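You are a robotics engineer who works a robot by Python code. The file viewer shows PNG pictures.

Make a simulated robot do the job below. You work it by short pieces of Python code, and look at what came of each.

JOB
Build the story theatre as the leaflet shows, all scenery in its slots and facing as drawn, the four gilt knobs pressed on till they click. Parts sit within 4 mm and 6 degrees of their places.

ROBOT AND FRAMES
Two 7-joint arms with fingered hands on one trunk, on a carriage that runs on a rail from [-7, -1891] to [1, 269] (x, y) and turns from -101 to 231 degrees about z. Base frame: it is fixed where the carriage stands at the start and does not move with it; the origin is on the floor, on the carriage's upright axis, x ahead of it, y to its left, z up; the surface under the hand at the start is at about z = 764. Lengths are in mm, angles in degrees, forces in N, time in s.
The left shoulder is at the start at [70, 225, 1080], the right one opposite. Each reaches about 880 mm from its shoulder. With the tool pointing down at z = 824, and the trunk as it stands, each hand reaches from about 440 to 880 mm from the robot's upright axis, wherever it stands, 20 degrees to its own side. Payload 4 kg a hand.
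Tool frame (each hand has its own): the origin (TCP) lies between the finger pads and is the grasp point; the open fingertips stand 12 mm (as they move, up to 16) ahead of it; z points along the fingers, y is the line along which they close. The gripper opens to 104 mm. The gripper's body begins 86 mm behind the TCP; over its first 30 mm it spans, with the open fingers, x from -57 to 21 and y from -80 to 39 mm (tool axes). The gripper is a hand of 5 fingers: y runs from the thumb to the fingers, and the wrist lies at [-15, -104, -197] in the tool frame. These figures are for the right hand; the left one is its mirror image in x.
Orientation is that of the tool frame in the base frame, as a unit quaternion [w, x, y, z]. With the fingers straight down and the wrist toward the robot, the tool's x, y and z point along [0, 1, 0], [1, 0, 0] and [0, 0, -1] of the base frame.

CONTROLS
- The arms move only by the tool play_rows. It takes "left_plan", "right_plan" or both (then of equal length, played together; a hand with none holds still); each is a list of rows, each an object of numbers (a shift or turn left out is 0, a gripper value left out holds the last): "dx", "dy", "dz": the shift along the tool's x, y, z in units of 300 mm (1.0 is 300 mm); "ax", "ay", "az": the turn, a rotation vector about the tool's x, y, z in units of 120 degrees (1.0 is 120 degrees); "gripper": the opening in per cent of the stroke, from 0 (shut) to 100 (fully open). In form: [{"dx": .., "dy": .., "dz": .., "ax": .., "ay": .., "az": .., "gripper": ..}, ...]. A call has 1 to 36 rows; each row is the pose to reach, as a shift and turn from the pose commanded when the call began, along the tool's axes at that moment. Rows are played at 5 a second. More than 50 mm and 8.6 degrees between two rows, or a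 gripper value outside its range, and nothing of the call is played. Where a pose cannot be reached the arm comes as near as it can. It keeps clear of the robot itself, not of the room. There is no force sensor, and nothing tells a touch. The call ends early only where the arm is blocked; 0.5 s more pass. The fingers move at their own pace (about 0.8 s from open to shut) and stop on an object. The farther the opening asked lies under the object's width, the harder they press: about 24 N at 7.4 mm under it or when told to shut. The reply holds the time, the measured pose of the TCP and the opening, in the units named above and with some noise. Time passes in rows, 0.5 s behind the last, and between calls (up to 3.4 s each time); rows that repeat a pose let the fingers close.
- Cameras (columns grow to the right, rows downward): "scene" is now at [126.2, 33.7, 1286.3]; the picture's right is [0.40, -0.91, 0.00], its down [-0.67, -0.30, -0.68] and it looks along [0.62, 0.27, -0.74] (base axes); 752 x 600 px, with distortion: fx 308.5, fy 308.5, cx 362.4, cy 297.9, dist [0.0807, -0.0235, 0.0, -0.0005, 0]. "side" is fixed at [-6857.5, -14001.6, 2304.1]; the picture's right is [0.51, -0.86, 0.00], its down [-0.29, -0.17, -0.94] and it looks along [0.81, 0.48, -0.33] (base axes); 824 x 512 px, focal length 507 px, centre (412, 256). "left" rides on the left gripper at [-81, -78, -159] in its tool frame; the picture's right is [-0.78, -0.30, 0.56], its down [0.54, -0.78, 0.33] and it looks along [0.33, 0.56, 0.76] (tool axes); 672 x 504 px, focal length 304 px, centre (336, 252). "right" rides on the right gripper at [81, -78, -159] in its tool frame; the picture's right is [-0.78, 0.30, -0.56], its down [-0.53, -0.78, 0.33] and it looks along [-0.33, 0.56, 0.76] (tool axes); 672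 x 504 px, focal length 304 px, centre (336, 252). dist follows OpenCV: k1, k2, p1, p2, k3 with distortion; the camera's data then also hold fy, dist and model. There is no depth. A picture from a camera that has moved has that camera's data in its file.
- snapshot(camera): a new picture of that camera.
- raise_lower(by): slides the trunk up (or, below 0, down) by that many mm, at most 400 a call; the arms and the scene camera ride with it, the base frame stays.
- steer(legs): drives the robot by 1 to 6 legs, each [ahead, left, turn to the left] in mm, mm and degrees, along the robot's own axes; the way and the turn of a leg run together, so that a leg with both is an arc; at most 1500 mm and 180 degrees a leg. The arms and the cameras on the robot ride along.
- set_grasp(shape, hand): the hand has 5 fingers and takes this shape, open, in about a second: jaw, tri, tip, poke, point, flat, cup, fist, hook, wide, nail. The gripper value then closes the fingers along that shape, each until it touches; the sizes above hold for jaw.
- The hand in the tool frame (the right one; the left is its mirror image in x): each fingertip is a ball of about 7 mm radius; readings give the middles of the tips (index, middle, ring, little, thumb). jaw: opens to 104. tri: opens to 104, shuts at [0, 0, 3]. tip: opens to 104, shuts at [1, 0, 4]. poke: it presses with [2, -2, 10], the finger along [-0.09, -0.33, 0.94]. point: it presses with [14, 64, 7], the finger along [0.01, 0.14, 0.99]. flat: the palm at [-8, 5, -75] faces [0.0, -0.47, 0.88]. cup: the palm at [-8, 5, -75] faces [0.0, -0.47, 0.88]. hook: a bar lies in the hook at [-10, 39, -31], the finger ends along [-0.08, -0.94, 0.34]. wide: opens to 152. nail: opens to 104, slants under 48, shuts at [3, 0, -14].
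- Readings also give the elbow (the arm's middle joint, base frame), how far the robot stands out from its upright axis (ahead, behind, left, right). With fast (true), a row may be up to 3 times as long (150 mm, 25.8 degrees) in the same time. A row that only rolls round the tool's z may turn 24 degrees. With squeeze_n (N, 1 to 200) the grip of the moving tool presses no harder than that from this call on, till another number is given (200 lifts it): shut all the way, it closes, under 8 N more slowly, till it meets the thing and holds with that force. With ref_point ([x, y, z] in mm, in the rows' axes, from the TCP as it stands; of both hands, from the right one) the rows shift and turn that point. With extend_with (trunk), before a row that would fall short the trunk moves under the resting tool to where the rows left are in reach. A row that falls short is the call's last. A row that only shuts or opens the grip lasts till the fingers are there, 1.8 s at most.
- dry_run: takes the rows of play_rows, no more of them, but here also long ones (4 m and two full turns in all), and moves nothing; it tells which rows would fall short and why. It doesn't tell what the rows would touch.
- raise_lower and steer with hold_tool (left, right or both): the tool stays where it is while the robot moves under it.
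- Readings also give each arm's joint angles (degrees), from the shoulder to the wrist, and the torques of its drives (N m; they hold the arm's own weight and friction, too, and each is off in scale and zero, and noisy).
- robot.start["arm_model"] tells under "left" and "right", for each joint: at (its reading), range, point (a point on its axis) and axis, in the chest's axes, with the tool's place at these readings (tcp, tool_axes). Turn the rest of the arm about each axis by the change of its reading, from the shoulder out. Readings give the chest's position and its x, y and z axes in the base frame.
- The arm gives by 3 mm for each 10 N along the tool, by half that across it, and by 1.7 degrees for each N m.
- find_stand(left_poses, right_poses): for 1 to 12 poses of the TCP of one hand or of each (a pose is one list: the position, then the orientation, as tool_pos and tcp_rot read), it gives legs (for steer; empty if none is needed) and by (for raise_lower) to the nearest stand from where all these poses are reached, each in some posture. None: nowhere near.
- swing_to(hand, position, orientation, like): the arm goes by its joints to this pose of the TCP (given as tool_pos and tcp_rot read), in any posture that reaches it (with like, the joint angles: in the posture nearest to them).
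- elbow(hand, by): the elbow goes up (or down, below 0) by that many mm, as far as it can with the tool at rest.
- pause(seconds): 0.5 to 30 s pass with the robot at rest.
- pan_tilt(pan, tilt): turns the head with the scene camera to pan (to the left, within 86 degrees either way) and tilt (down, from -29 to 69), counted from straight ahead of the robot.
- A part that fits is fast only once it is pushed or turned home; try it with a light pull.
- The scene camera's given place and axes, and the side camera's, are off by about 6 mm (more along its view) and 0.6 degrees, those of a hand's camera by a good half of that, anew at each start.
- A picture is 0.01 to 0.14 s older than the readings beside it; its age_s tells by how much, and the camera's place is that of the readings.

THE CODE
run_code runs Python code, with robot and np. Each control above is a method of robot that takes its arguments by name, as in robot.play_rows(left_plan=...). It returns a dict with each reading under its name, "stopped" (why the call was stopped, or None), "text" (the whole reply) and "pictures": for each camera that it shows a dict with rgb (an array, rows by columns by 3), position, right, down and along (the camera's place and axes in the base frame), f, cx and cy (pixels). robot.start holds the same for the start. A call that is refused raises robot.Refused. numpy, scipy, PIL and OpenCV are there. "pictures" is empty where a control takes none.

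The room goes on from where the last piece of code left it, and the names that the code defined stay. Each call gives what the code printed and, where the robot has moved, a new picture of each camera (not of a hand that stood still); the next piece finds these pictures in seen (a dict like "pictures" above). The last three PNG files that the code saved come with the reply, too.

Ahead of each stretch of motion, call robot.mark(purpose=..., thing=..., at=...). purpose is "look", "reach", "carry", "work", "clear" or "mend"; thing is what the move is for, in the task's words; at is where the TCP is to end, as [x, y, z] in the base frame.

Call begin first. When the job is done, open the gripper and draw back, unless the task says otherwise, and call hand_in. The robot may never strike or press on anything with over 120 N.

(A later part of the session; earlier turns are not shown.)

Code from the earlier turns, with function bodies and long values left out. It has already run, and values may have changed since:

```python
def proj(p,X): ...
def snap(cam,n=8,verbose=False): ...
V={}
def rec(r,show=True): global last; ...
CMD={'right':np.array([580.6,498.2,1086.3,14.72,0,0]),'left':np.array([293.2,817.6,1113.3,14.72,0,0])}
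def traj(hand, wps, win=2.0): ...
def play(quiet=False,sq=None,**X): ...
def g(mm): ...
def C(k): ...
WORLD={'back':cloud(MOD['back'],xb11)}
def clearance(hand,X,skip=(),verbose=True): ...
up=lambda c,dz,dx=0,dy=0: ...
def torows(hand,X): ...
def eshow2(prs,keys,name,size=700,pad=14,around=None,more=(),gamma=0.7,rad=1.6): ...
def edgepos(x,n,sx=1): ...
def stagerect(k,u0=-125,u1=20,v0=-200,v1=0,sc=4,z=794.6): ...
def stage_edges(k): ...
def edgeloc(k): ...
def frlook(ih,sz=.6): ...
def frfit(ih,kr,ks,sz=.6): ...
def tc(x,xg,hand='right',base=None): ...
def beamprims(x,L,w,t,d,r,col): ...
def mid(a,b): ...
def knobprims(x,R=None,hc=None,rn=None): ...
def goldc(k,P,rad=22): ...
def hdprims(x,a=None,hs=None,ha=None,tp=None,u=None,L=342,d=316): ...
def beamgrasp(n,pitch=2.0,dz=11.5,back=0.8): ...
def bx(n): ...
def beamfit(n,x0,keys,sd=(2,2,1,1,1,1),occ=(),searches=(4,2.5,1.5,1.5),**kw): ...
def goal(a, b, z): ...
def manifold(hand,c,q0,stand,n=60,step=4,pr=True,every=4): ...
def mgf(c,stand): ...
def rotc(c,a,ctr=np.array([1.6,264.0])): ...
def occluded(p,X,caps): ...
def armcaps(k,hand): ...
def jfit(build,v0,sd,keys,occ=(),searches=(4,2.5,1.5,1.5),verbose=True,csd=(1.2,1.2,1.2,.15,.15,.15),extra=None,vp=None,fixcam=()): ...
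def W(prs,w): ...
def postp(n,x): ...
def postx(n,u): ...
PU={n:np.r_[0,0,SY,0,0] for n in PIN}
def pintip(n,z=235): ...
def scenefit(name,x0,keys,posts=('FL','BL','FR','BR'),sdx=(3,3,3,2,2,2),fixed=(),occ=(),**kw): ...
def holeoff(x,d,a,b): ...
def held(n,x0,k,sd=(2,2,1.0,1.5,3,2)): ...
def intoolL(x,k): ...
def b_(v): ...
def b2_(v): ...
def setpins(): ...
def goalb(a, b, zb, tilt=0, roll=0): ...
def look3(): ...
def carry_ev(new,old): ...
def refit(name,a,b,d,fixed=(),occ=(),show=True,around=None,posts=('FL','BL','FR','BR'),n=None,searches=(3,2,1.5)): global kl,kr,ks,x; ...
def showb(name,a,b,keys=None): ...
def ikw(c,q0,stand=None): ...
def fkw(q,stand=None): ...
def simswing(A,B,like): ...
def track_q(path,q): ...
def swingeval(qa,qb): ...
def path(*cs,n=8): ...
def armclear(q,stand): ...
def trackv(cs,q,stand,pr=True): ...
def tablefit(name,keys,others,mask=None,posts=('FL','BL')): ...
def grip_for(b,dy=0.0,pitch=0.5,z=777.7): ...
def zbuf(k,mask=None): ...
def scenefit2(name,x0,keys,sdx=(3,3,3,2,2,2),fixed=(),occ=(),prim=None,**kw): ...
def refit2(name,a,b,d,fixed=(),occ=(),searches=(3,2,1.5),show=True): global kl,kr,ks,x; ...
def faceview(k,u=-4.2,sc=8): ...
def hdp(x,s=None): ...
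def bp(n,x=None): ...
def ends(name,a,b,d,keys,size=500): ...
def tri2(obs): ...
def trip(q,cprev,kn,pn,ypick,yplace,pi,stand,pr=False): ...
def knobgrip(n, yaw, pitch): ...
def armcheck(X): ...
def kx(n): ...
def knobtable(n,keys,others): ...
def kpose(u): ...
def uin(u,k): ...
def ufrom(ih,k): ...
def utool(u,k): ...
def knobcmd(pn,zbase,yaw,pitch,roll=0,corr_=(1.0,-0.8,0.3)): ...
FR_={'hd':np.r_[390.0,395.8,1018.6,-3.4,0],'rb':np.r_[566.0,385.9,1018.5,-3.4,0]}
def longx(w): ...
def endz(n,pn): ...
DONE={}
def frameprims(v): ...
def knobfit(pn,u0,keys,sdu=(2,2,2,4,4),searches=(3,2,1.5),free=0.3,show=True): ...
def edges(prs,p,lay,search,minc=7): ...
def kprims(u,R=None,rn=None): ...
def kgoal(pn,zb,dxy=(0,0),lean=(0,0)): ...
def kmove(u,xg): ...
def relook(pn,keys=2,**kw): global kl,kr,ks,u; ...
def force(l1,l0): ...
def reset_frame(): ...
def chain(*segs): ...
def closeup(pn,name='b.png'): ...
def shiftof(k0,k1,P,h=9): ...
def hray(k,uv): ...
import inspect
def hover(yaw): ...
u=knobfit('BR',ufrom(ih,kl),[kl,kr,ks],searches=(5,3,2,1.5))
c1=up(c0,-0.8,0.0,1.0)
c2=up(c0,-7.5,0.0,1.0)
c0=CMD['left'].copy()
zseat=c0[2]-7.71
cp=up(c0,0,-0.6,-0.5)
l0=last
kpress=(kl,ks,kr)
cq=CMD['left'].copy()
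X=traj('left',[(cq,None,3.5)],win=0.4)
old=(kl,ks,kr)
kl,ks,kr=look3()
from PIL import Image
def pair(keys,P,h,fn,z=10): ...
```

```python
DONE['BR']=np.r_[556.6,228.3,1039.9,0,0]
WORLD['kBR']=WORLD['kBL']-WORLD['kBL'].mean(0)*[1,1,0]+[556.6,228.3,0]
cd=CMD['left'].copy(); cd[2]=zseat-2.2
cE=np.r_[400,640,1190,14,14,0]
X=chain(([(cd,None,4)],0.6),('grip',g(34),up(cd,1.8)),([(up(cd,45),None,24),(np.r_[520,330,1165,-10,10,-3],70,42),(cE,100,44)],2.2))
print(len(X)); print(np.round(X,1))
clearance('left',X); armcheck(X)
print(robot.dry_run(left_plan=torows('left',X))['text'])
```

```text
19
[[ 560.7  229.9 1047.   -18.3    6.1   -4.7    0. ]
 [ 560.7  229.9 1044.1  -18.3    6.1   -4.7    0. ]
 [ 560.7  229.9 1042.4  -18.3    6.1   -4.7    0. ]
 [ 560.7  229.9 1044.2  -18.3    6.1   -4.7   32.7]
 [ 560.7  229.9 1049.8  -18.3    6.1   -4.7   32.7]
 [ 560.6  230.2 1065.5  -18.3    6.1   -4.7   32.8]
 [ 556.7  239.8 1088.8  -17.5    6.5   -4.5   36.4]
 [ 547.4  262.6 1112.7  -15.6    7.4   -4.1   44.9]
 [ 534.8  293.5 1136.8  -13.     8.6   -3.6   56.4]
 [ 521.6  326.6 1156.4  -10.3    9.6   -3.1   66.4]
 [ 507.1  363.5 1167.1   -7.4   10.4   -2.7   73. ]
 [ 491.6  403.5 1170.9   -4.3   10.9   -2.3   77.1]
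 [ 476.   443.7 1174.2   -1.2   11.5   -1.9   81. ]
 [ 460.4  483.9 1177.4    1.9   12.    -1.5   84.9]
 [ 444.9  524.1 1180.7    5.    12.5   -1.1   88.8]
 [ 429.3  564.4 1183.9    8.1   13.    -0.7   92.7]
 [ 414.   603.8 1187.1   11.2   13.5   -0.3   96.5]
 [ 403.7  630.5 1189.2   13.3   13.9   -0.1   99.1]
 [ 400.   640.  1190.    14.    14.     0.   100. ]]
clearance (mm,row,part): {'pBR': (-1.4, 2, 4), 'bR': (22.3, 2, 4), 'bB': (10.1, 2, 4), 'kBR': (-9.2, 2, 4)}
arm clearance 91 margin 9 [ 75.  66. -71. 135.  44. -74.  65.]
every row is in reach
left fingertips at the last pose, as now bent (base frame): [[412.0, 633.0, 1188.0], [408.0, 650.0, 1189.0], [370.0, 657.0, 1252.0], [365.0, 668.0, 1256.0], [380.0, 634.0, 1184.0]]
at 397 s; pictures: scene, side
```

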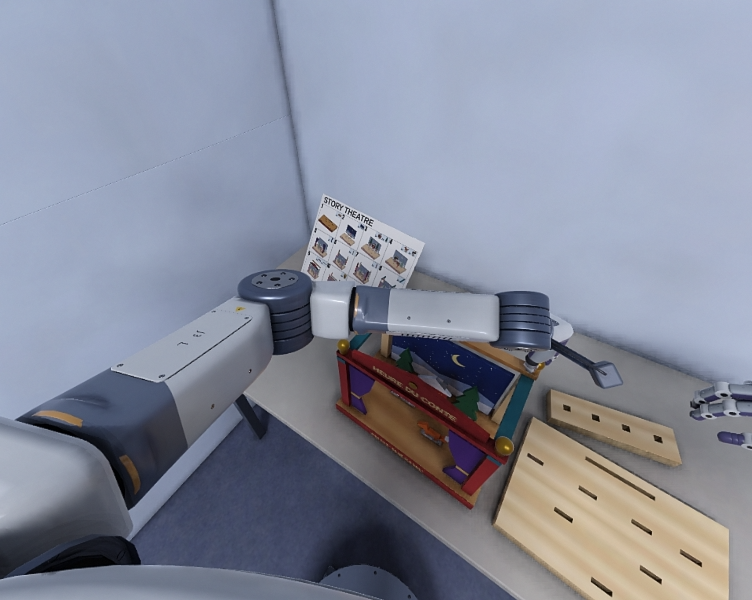

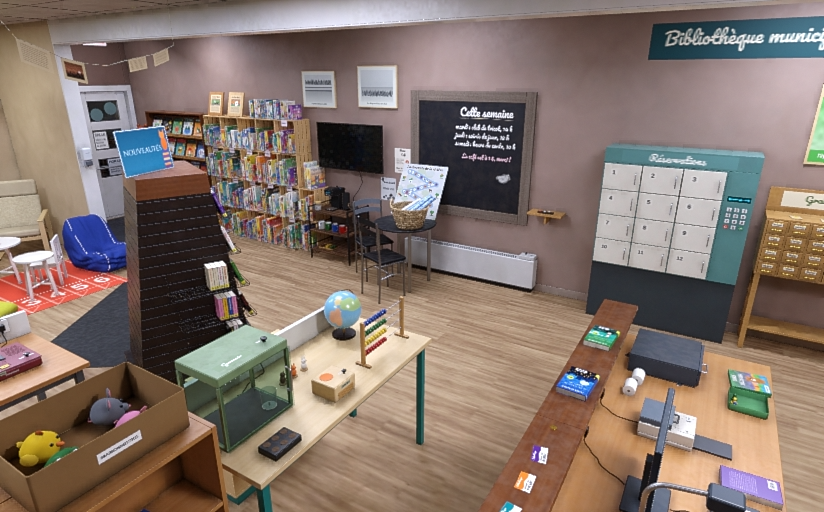

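```python
cE=np.r_[450,690,1170,12,24,0]
X=chain(([(cd,None,4)],0.6),('grip',g(34),up(cd,1.8)),([(up(cd,45),None,24),(np.r_[535,330,1160,-11,12,-3],70,42),(cE,100,44)],2.2))
clearance('left',X); armcheck(X)
robot.mark(purpose='clear',thing='story theatre',at=[float(v) for v in cE[:3]])
r=play(left=X)
old=(kl,ks,kr); kl,ks,kr=look3(); carry_ev((kl,ks,kr),old)
```

```text
clearance (mm,row,part): {'pBR': (-1.4, 2, 4), 'bR': (22.3, 2, 4), 'bB': (10.1, 2, 4), 'kBR': (-9.2, 2, 4)}
arm clearance 91 margin 17 [ 69.  69. -74. 126.  30. -55.  64.]
left t 401.2 cmd [ 450.  690. 1170.   12.   24.    0.] 
  meas-cmd [-2.4  -1.7  -1.5  -0.07  0.13  0.11] open 99.0 q [69.6, 69.0, -74.7, 126.6, 29.0, -55.0, 65.4] 
  tq [10.99, 3.78, 7.33, 1.41, -0.76, 0.28, 0.07] chest z 1344.8 elbow [-1.5, 836.4, 1301.9] 
  tips [[-8.3, 58.7, 3.2], [7.7, 58.9, 4.5], [25.3, -7.7, -55.8], [36.5, -8.7, -62.2], [0.1, -59.2, 2.8]]
at 401 s; pictures: scene, left, side
```

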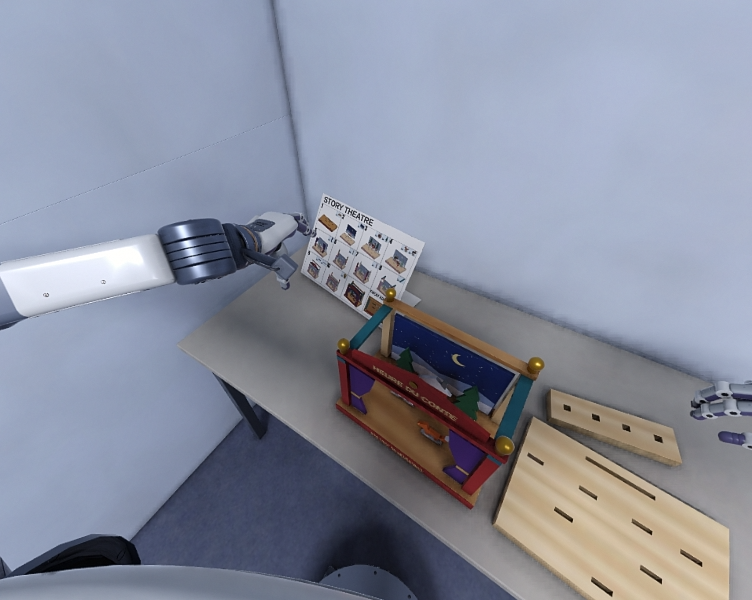

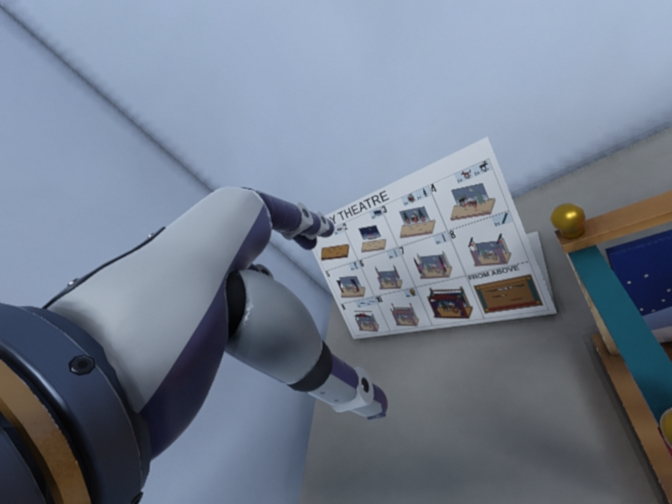

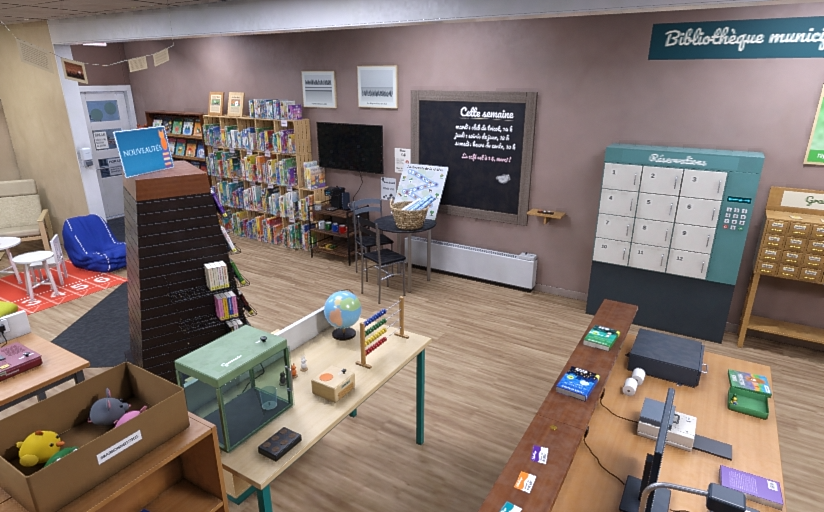

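```python
reset_frame()
pns=['FL','FR','BL','BR']
def prim(v):
    o=frameprims(v[:10])
    for i,m in enumerate(pns): o=o+kprims(np.r_[v[10+3*i:13+3*i],0,0],R=12.3)[:2]
    return o
v0=np.r_[FR_['hd'],FR_['rb'],np.concatenate([np.r_[pintip(m)[:2],1039.9] for m in pns])]
sd=np.r_[[1,1,1,.4,.4]*2,[1.5,1.5,1.5]*4]
v=scenefit2(None,v0,[kl,kr,ks],sdx=sd,prim=prim,searches=(4,2.5,1.5,1.5))
for i,m in enumerate(pns):
    print(m,'ball',np.round(v[10+3*i:13+3*i],1),'ball-pin xy',np.round(v[10+3*i:12+3*i]-pintip(m)[:2],1),'post',np.round(PU[m],2))
eshow2(jfit.prs,[ks],'a.png',size=1100,around=[[350,190,765],[620,600,1080],[350,600,765],[620,190,1080]],pad=10,rad=0.8)
eshow2(jfit.prs,[kr],'b.png',size=1100,around=[[350,190,765],[620,600,1080],[350,600,765],[620,190,1080],[350,190,1080],[620,190,765]],pad=10,rad=0.8)
Image.fromarray(np.clip(V[kr]['rgb'],0,255).astype(np.uint8)).resize((1344,1008),Image.BICUBIC).save('c.png')
```

```text
{'L_152': (273, 0.28), 'R_152': (761, 0.38), 'S_152': (676, 0.14)}
   L_152 [-1.14  1.46  2.31 -0.01 -0.01  0.01]
   R_152 [-1.78  1.29  2.07 -0.03 -0.03 -0.23]
   S_152 [ 0.4  -0.3  -0.64 -0.   -0.03 -0.  ]
  piece [ 389.98  395.15 1019.18   -3.54    0.13  565.76  385.24 1017.92   -3.51   -0.25  399.42  554.6  1039.15  381.16  238.22 1040.03  574.98  543.42 1039.41
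  556.55  228.22 1039.89] sd [0.23 0.29 0.26 0.08 0.11 0.33 0.33 0.4  0.12 0.15 0.35 0.29 0.42 0.28 0.36 0.24 0.43 0.3  0.4  0.33 0.35 0.26]
   {'FL': [399.1, 552.5], 'BL': [575.3, 543.6], 'FR': [381.0, 238.9], 'BR': [556.7, 228.4]} {'L': [487.19, 548.05, -92.97], 'R': [468.94, 233.72, -93.4]}
FL ball [ 399.4  554.6 1039.2] ball-pin xy [0.3 2.1] post [-0.13 -0.2  -2.6   0.05  0.21]
FR ball [ 381.2  238.2 1040. ] ball-pin xy [ 0.1 -0.7] post [ 0.51  0.4  -1.41 -0.05 -0.  ]
BL ball [ 575.   543.4 1039.4] ball-pin xy [-0.3 -0.2] post [ 0.52  0.35 -3.76  0.01  0.02]
BR ball [ 556.5  228.2 1039.9] ball-pin xy [-0.1 -0.2] post [ 0.57 -0.03 -1.15 -0.01 -0.07]
at 401 s; pictures: a.png, b.png, c.png
```

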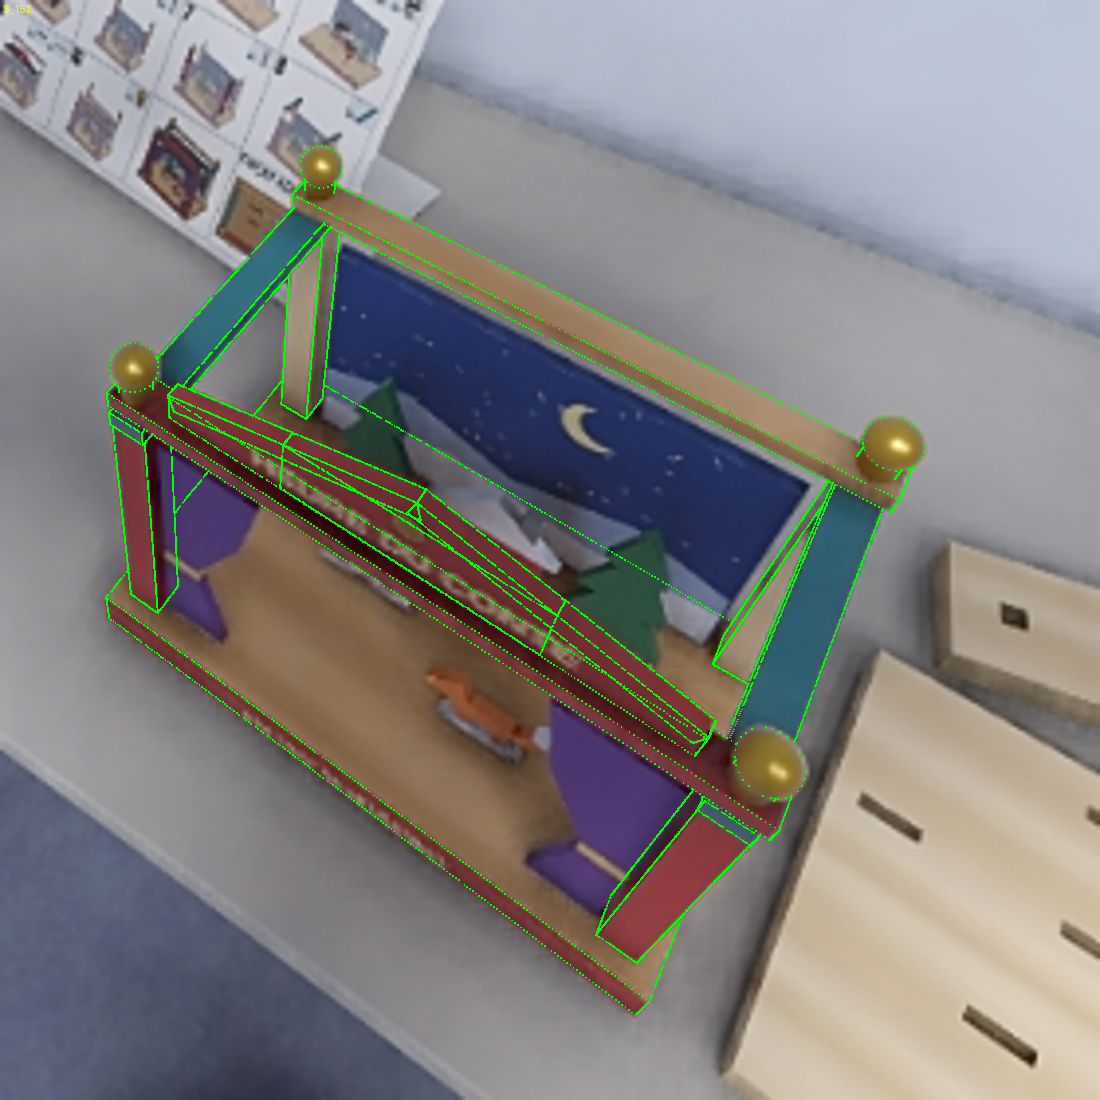

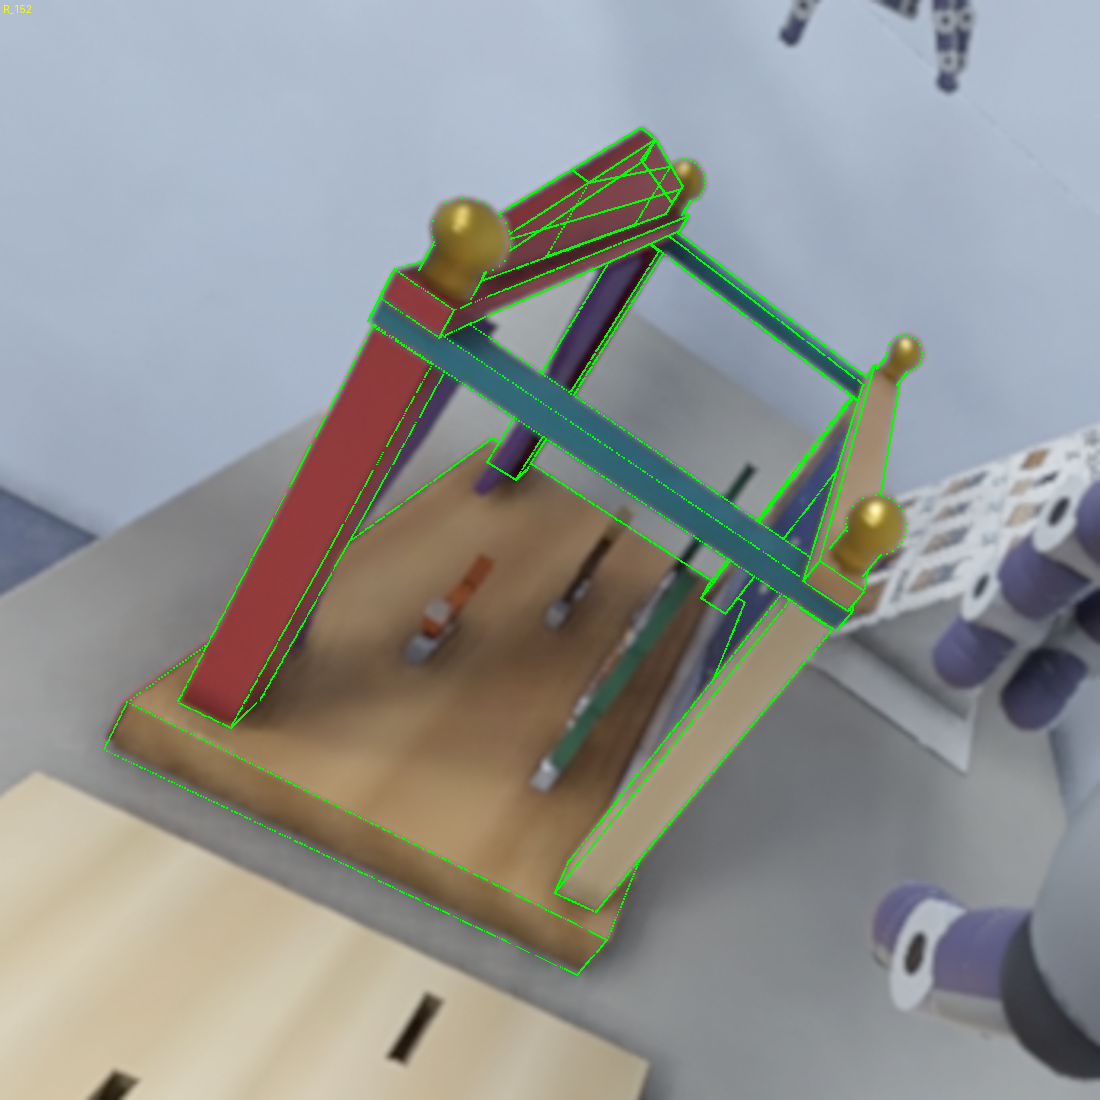

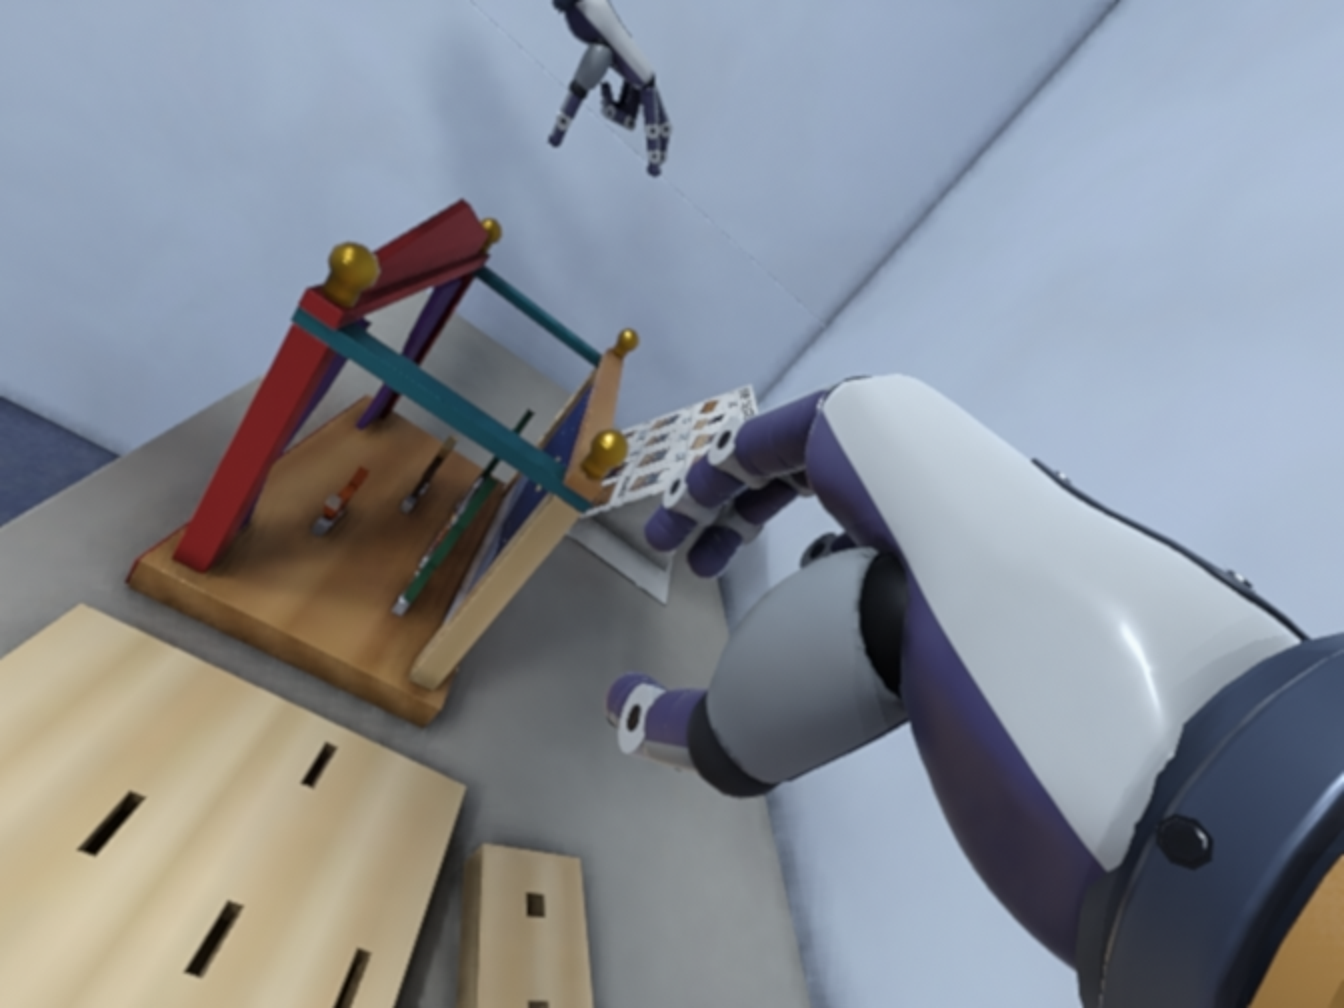

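```python
reset_frame()
v2=scenefit2(None,v0,[kr,ks],sdx=sd,prim=prim,searches=(3,2,1.5))
for i,m in enumerate(pns): print(m,'ball',np.round(v2[10+3*i:13+3*i],1),'ball-pin xy',np.round(v2[10+3*i:12+3*i]-pintip(m)[:2],1))
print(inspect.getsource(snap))
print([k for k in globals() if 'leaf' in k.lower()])
import glob,os
print(sorted(glob.glob('*.png'),key=os.path.getmtime)[:40])
a=np.clip(snap('left',12)['rgb'],0,255).astype(np.uint8)
Image.fromarray(a[130:345,305:565]).resize((1560,1290),Image.LANCZOS).save('a.png')
b=np.clip(snap('scene',12)['rgb'],0,255).astype(np.uint8)
Image.fromarray(b[280:515,320:560]).resize((1200,1175),Image.LANCZOS).save('b.png')
```

```text
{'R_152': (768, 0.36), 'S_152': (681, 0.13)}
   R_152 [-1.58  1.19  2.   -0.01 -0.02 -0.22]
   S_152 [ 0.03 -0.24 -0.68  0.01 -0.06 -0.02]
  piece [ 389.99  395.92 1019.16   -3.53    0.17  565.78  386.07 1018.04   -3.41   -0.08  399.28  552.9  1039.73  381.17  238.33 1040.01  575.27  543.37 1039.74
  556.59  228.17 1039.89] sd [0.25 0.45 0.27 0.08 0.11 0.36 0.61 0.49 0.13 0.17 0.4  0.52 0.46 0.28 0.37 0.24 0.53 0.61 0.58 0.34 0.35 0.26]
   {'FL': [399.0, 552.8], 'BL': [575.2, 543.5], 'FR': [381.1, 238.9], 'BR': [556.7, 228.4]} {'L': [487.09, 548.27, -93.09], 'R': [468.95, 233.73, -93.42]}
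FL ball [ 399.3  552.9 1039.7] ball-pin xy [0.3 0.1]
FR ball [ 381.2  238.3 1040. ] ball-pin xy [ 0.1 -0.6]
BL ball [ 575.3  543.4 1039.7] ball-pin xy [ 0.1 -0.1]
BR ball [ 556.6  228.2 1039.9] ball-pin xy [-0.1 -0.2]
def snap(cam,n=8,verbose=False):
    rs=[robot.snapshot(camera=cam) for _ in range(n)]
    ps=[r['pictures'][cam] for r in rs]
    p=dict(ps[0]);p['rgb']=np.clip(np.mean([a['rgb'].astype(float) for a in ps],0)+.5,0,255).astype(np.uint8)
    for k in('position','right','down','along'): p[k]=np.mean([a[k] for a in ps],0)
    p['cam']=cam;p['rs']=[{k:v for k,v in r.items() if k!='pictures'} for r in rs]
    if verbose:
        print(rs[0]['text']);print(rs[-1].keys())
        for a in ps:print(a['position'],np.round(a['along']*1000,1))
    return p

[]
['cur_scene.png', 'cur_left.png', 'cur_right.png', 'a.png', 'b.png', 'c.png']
at 401 s; pictures: a.png, b.png
```

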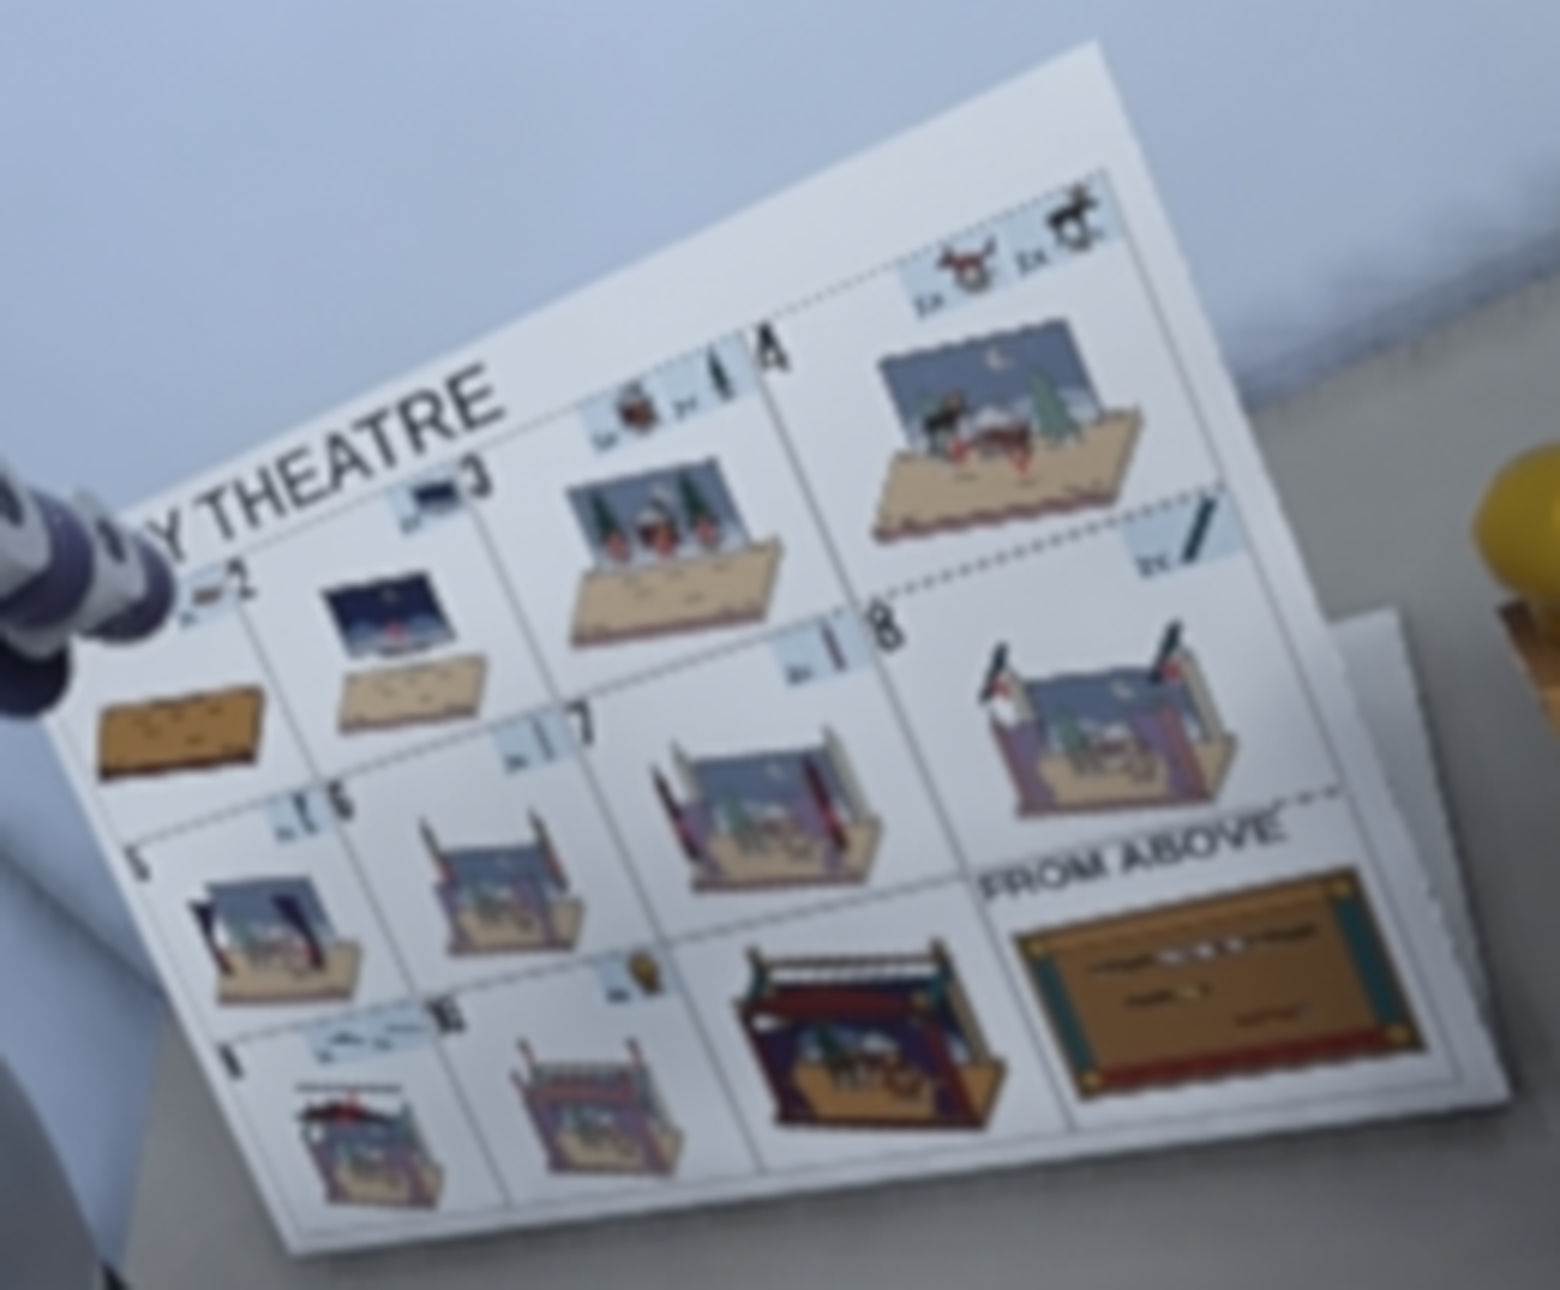

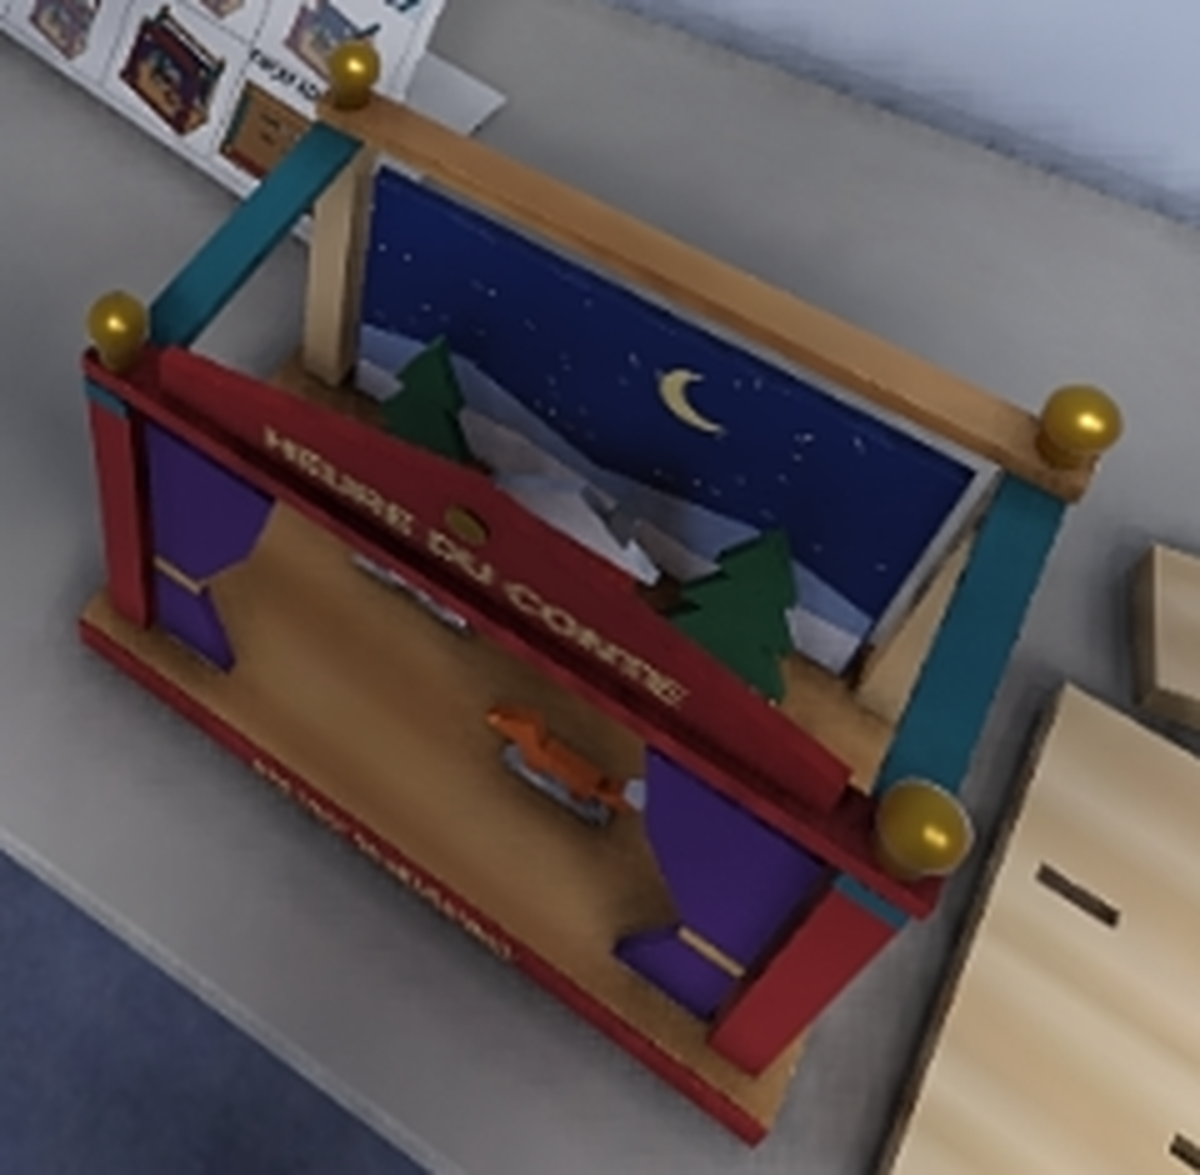

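Request:
hand_in()

```text
Handed in.
```

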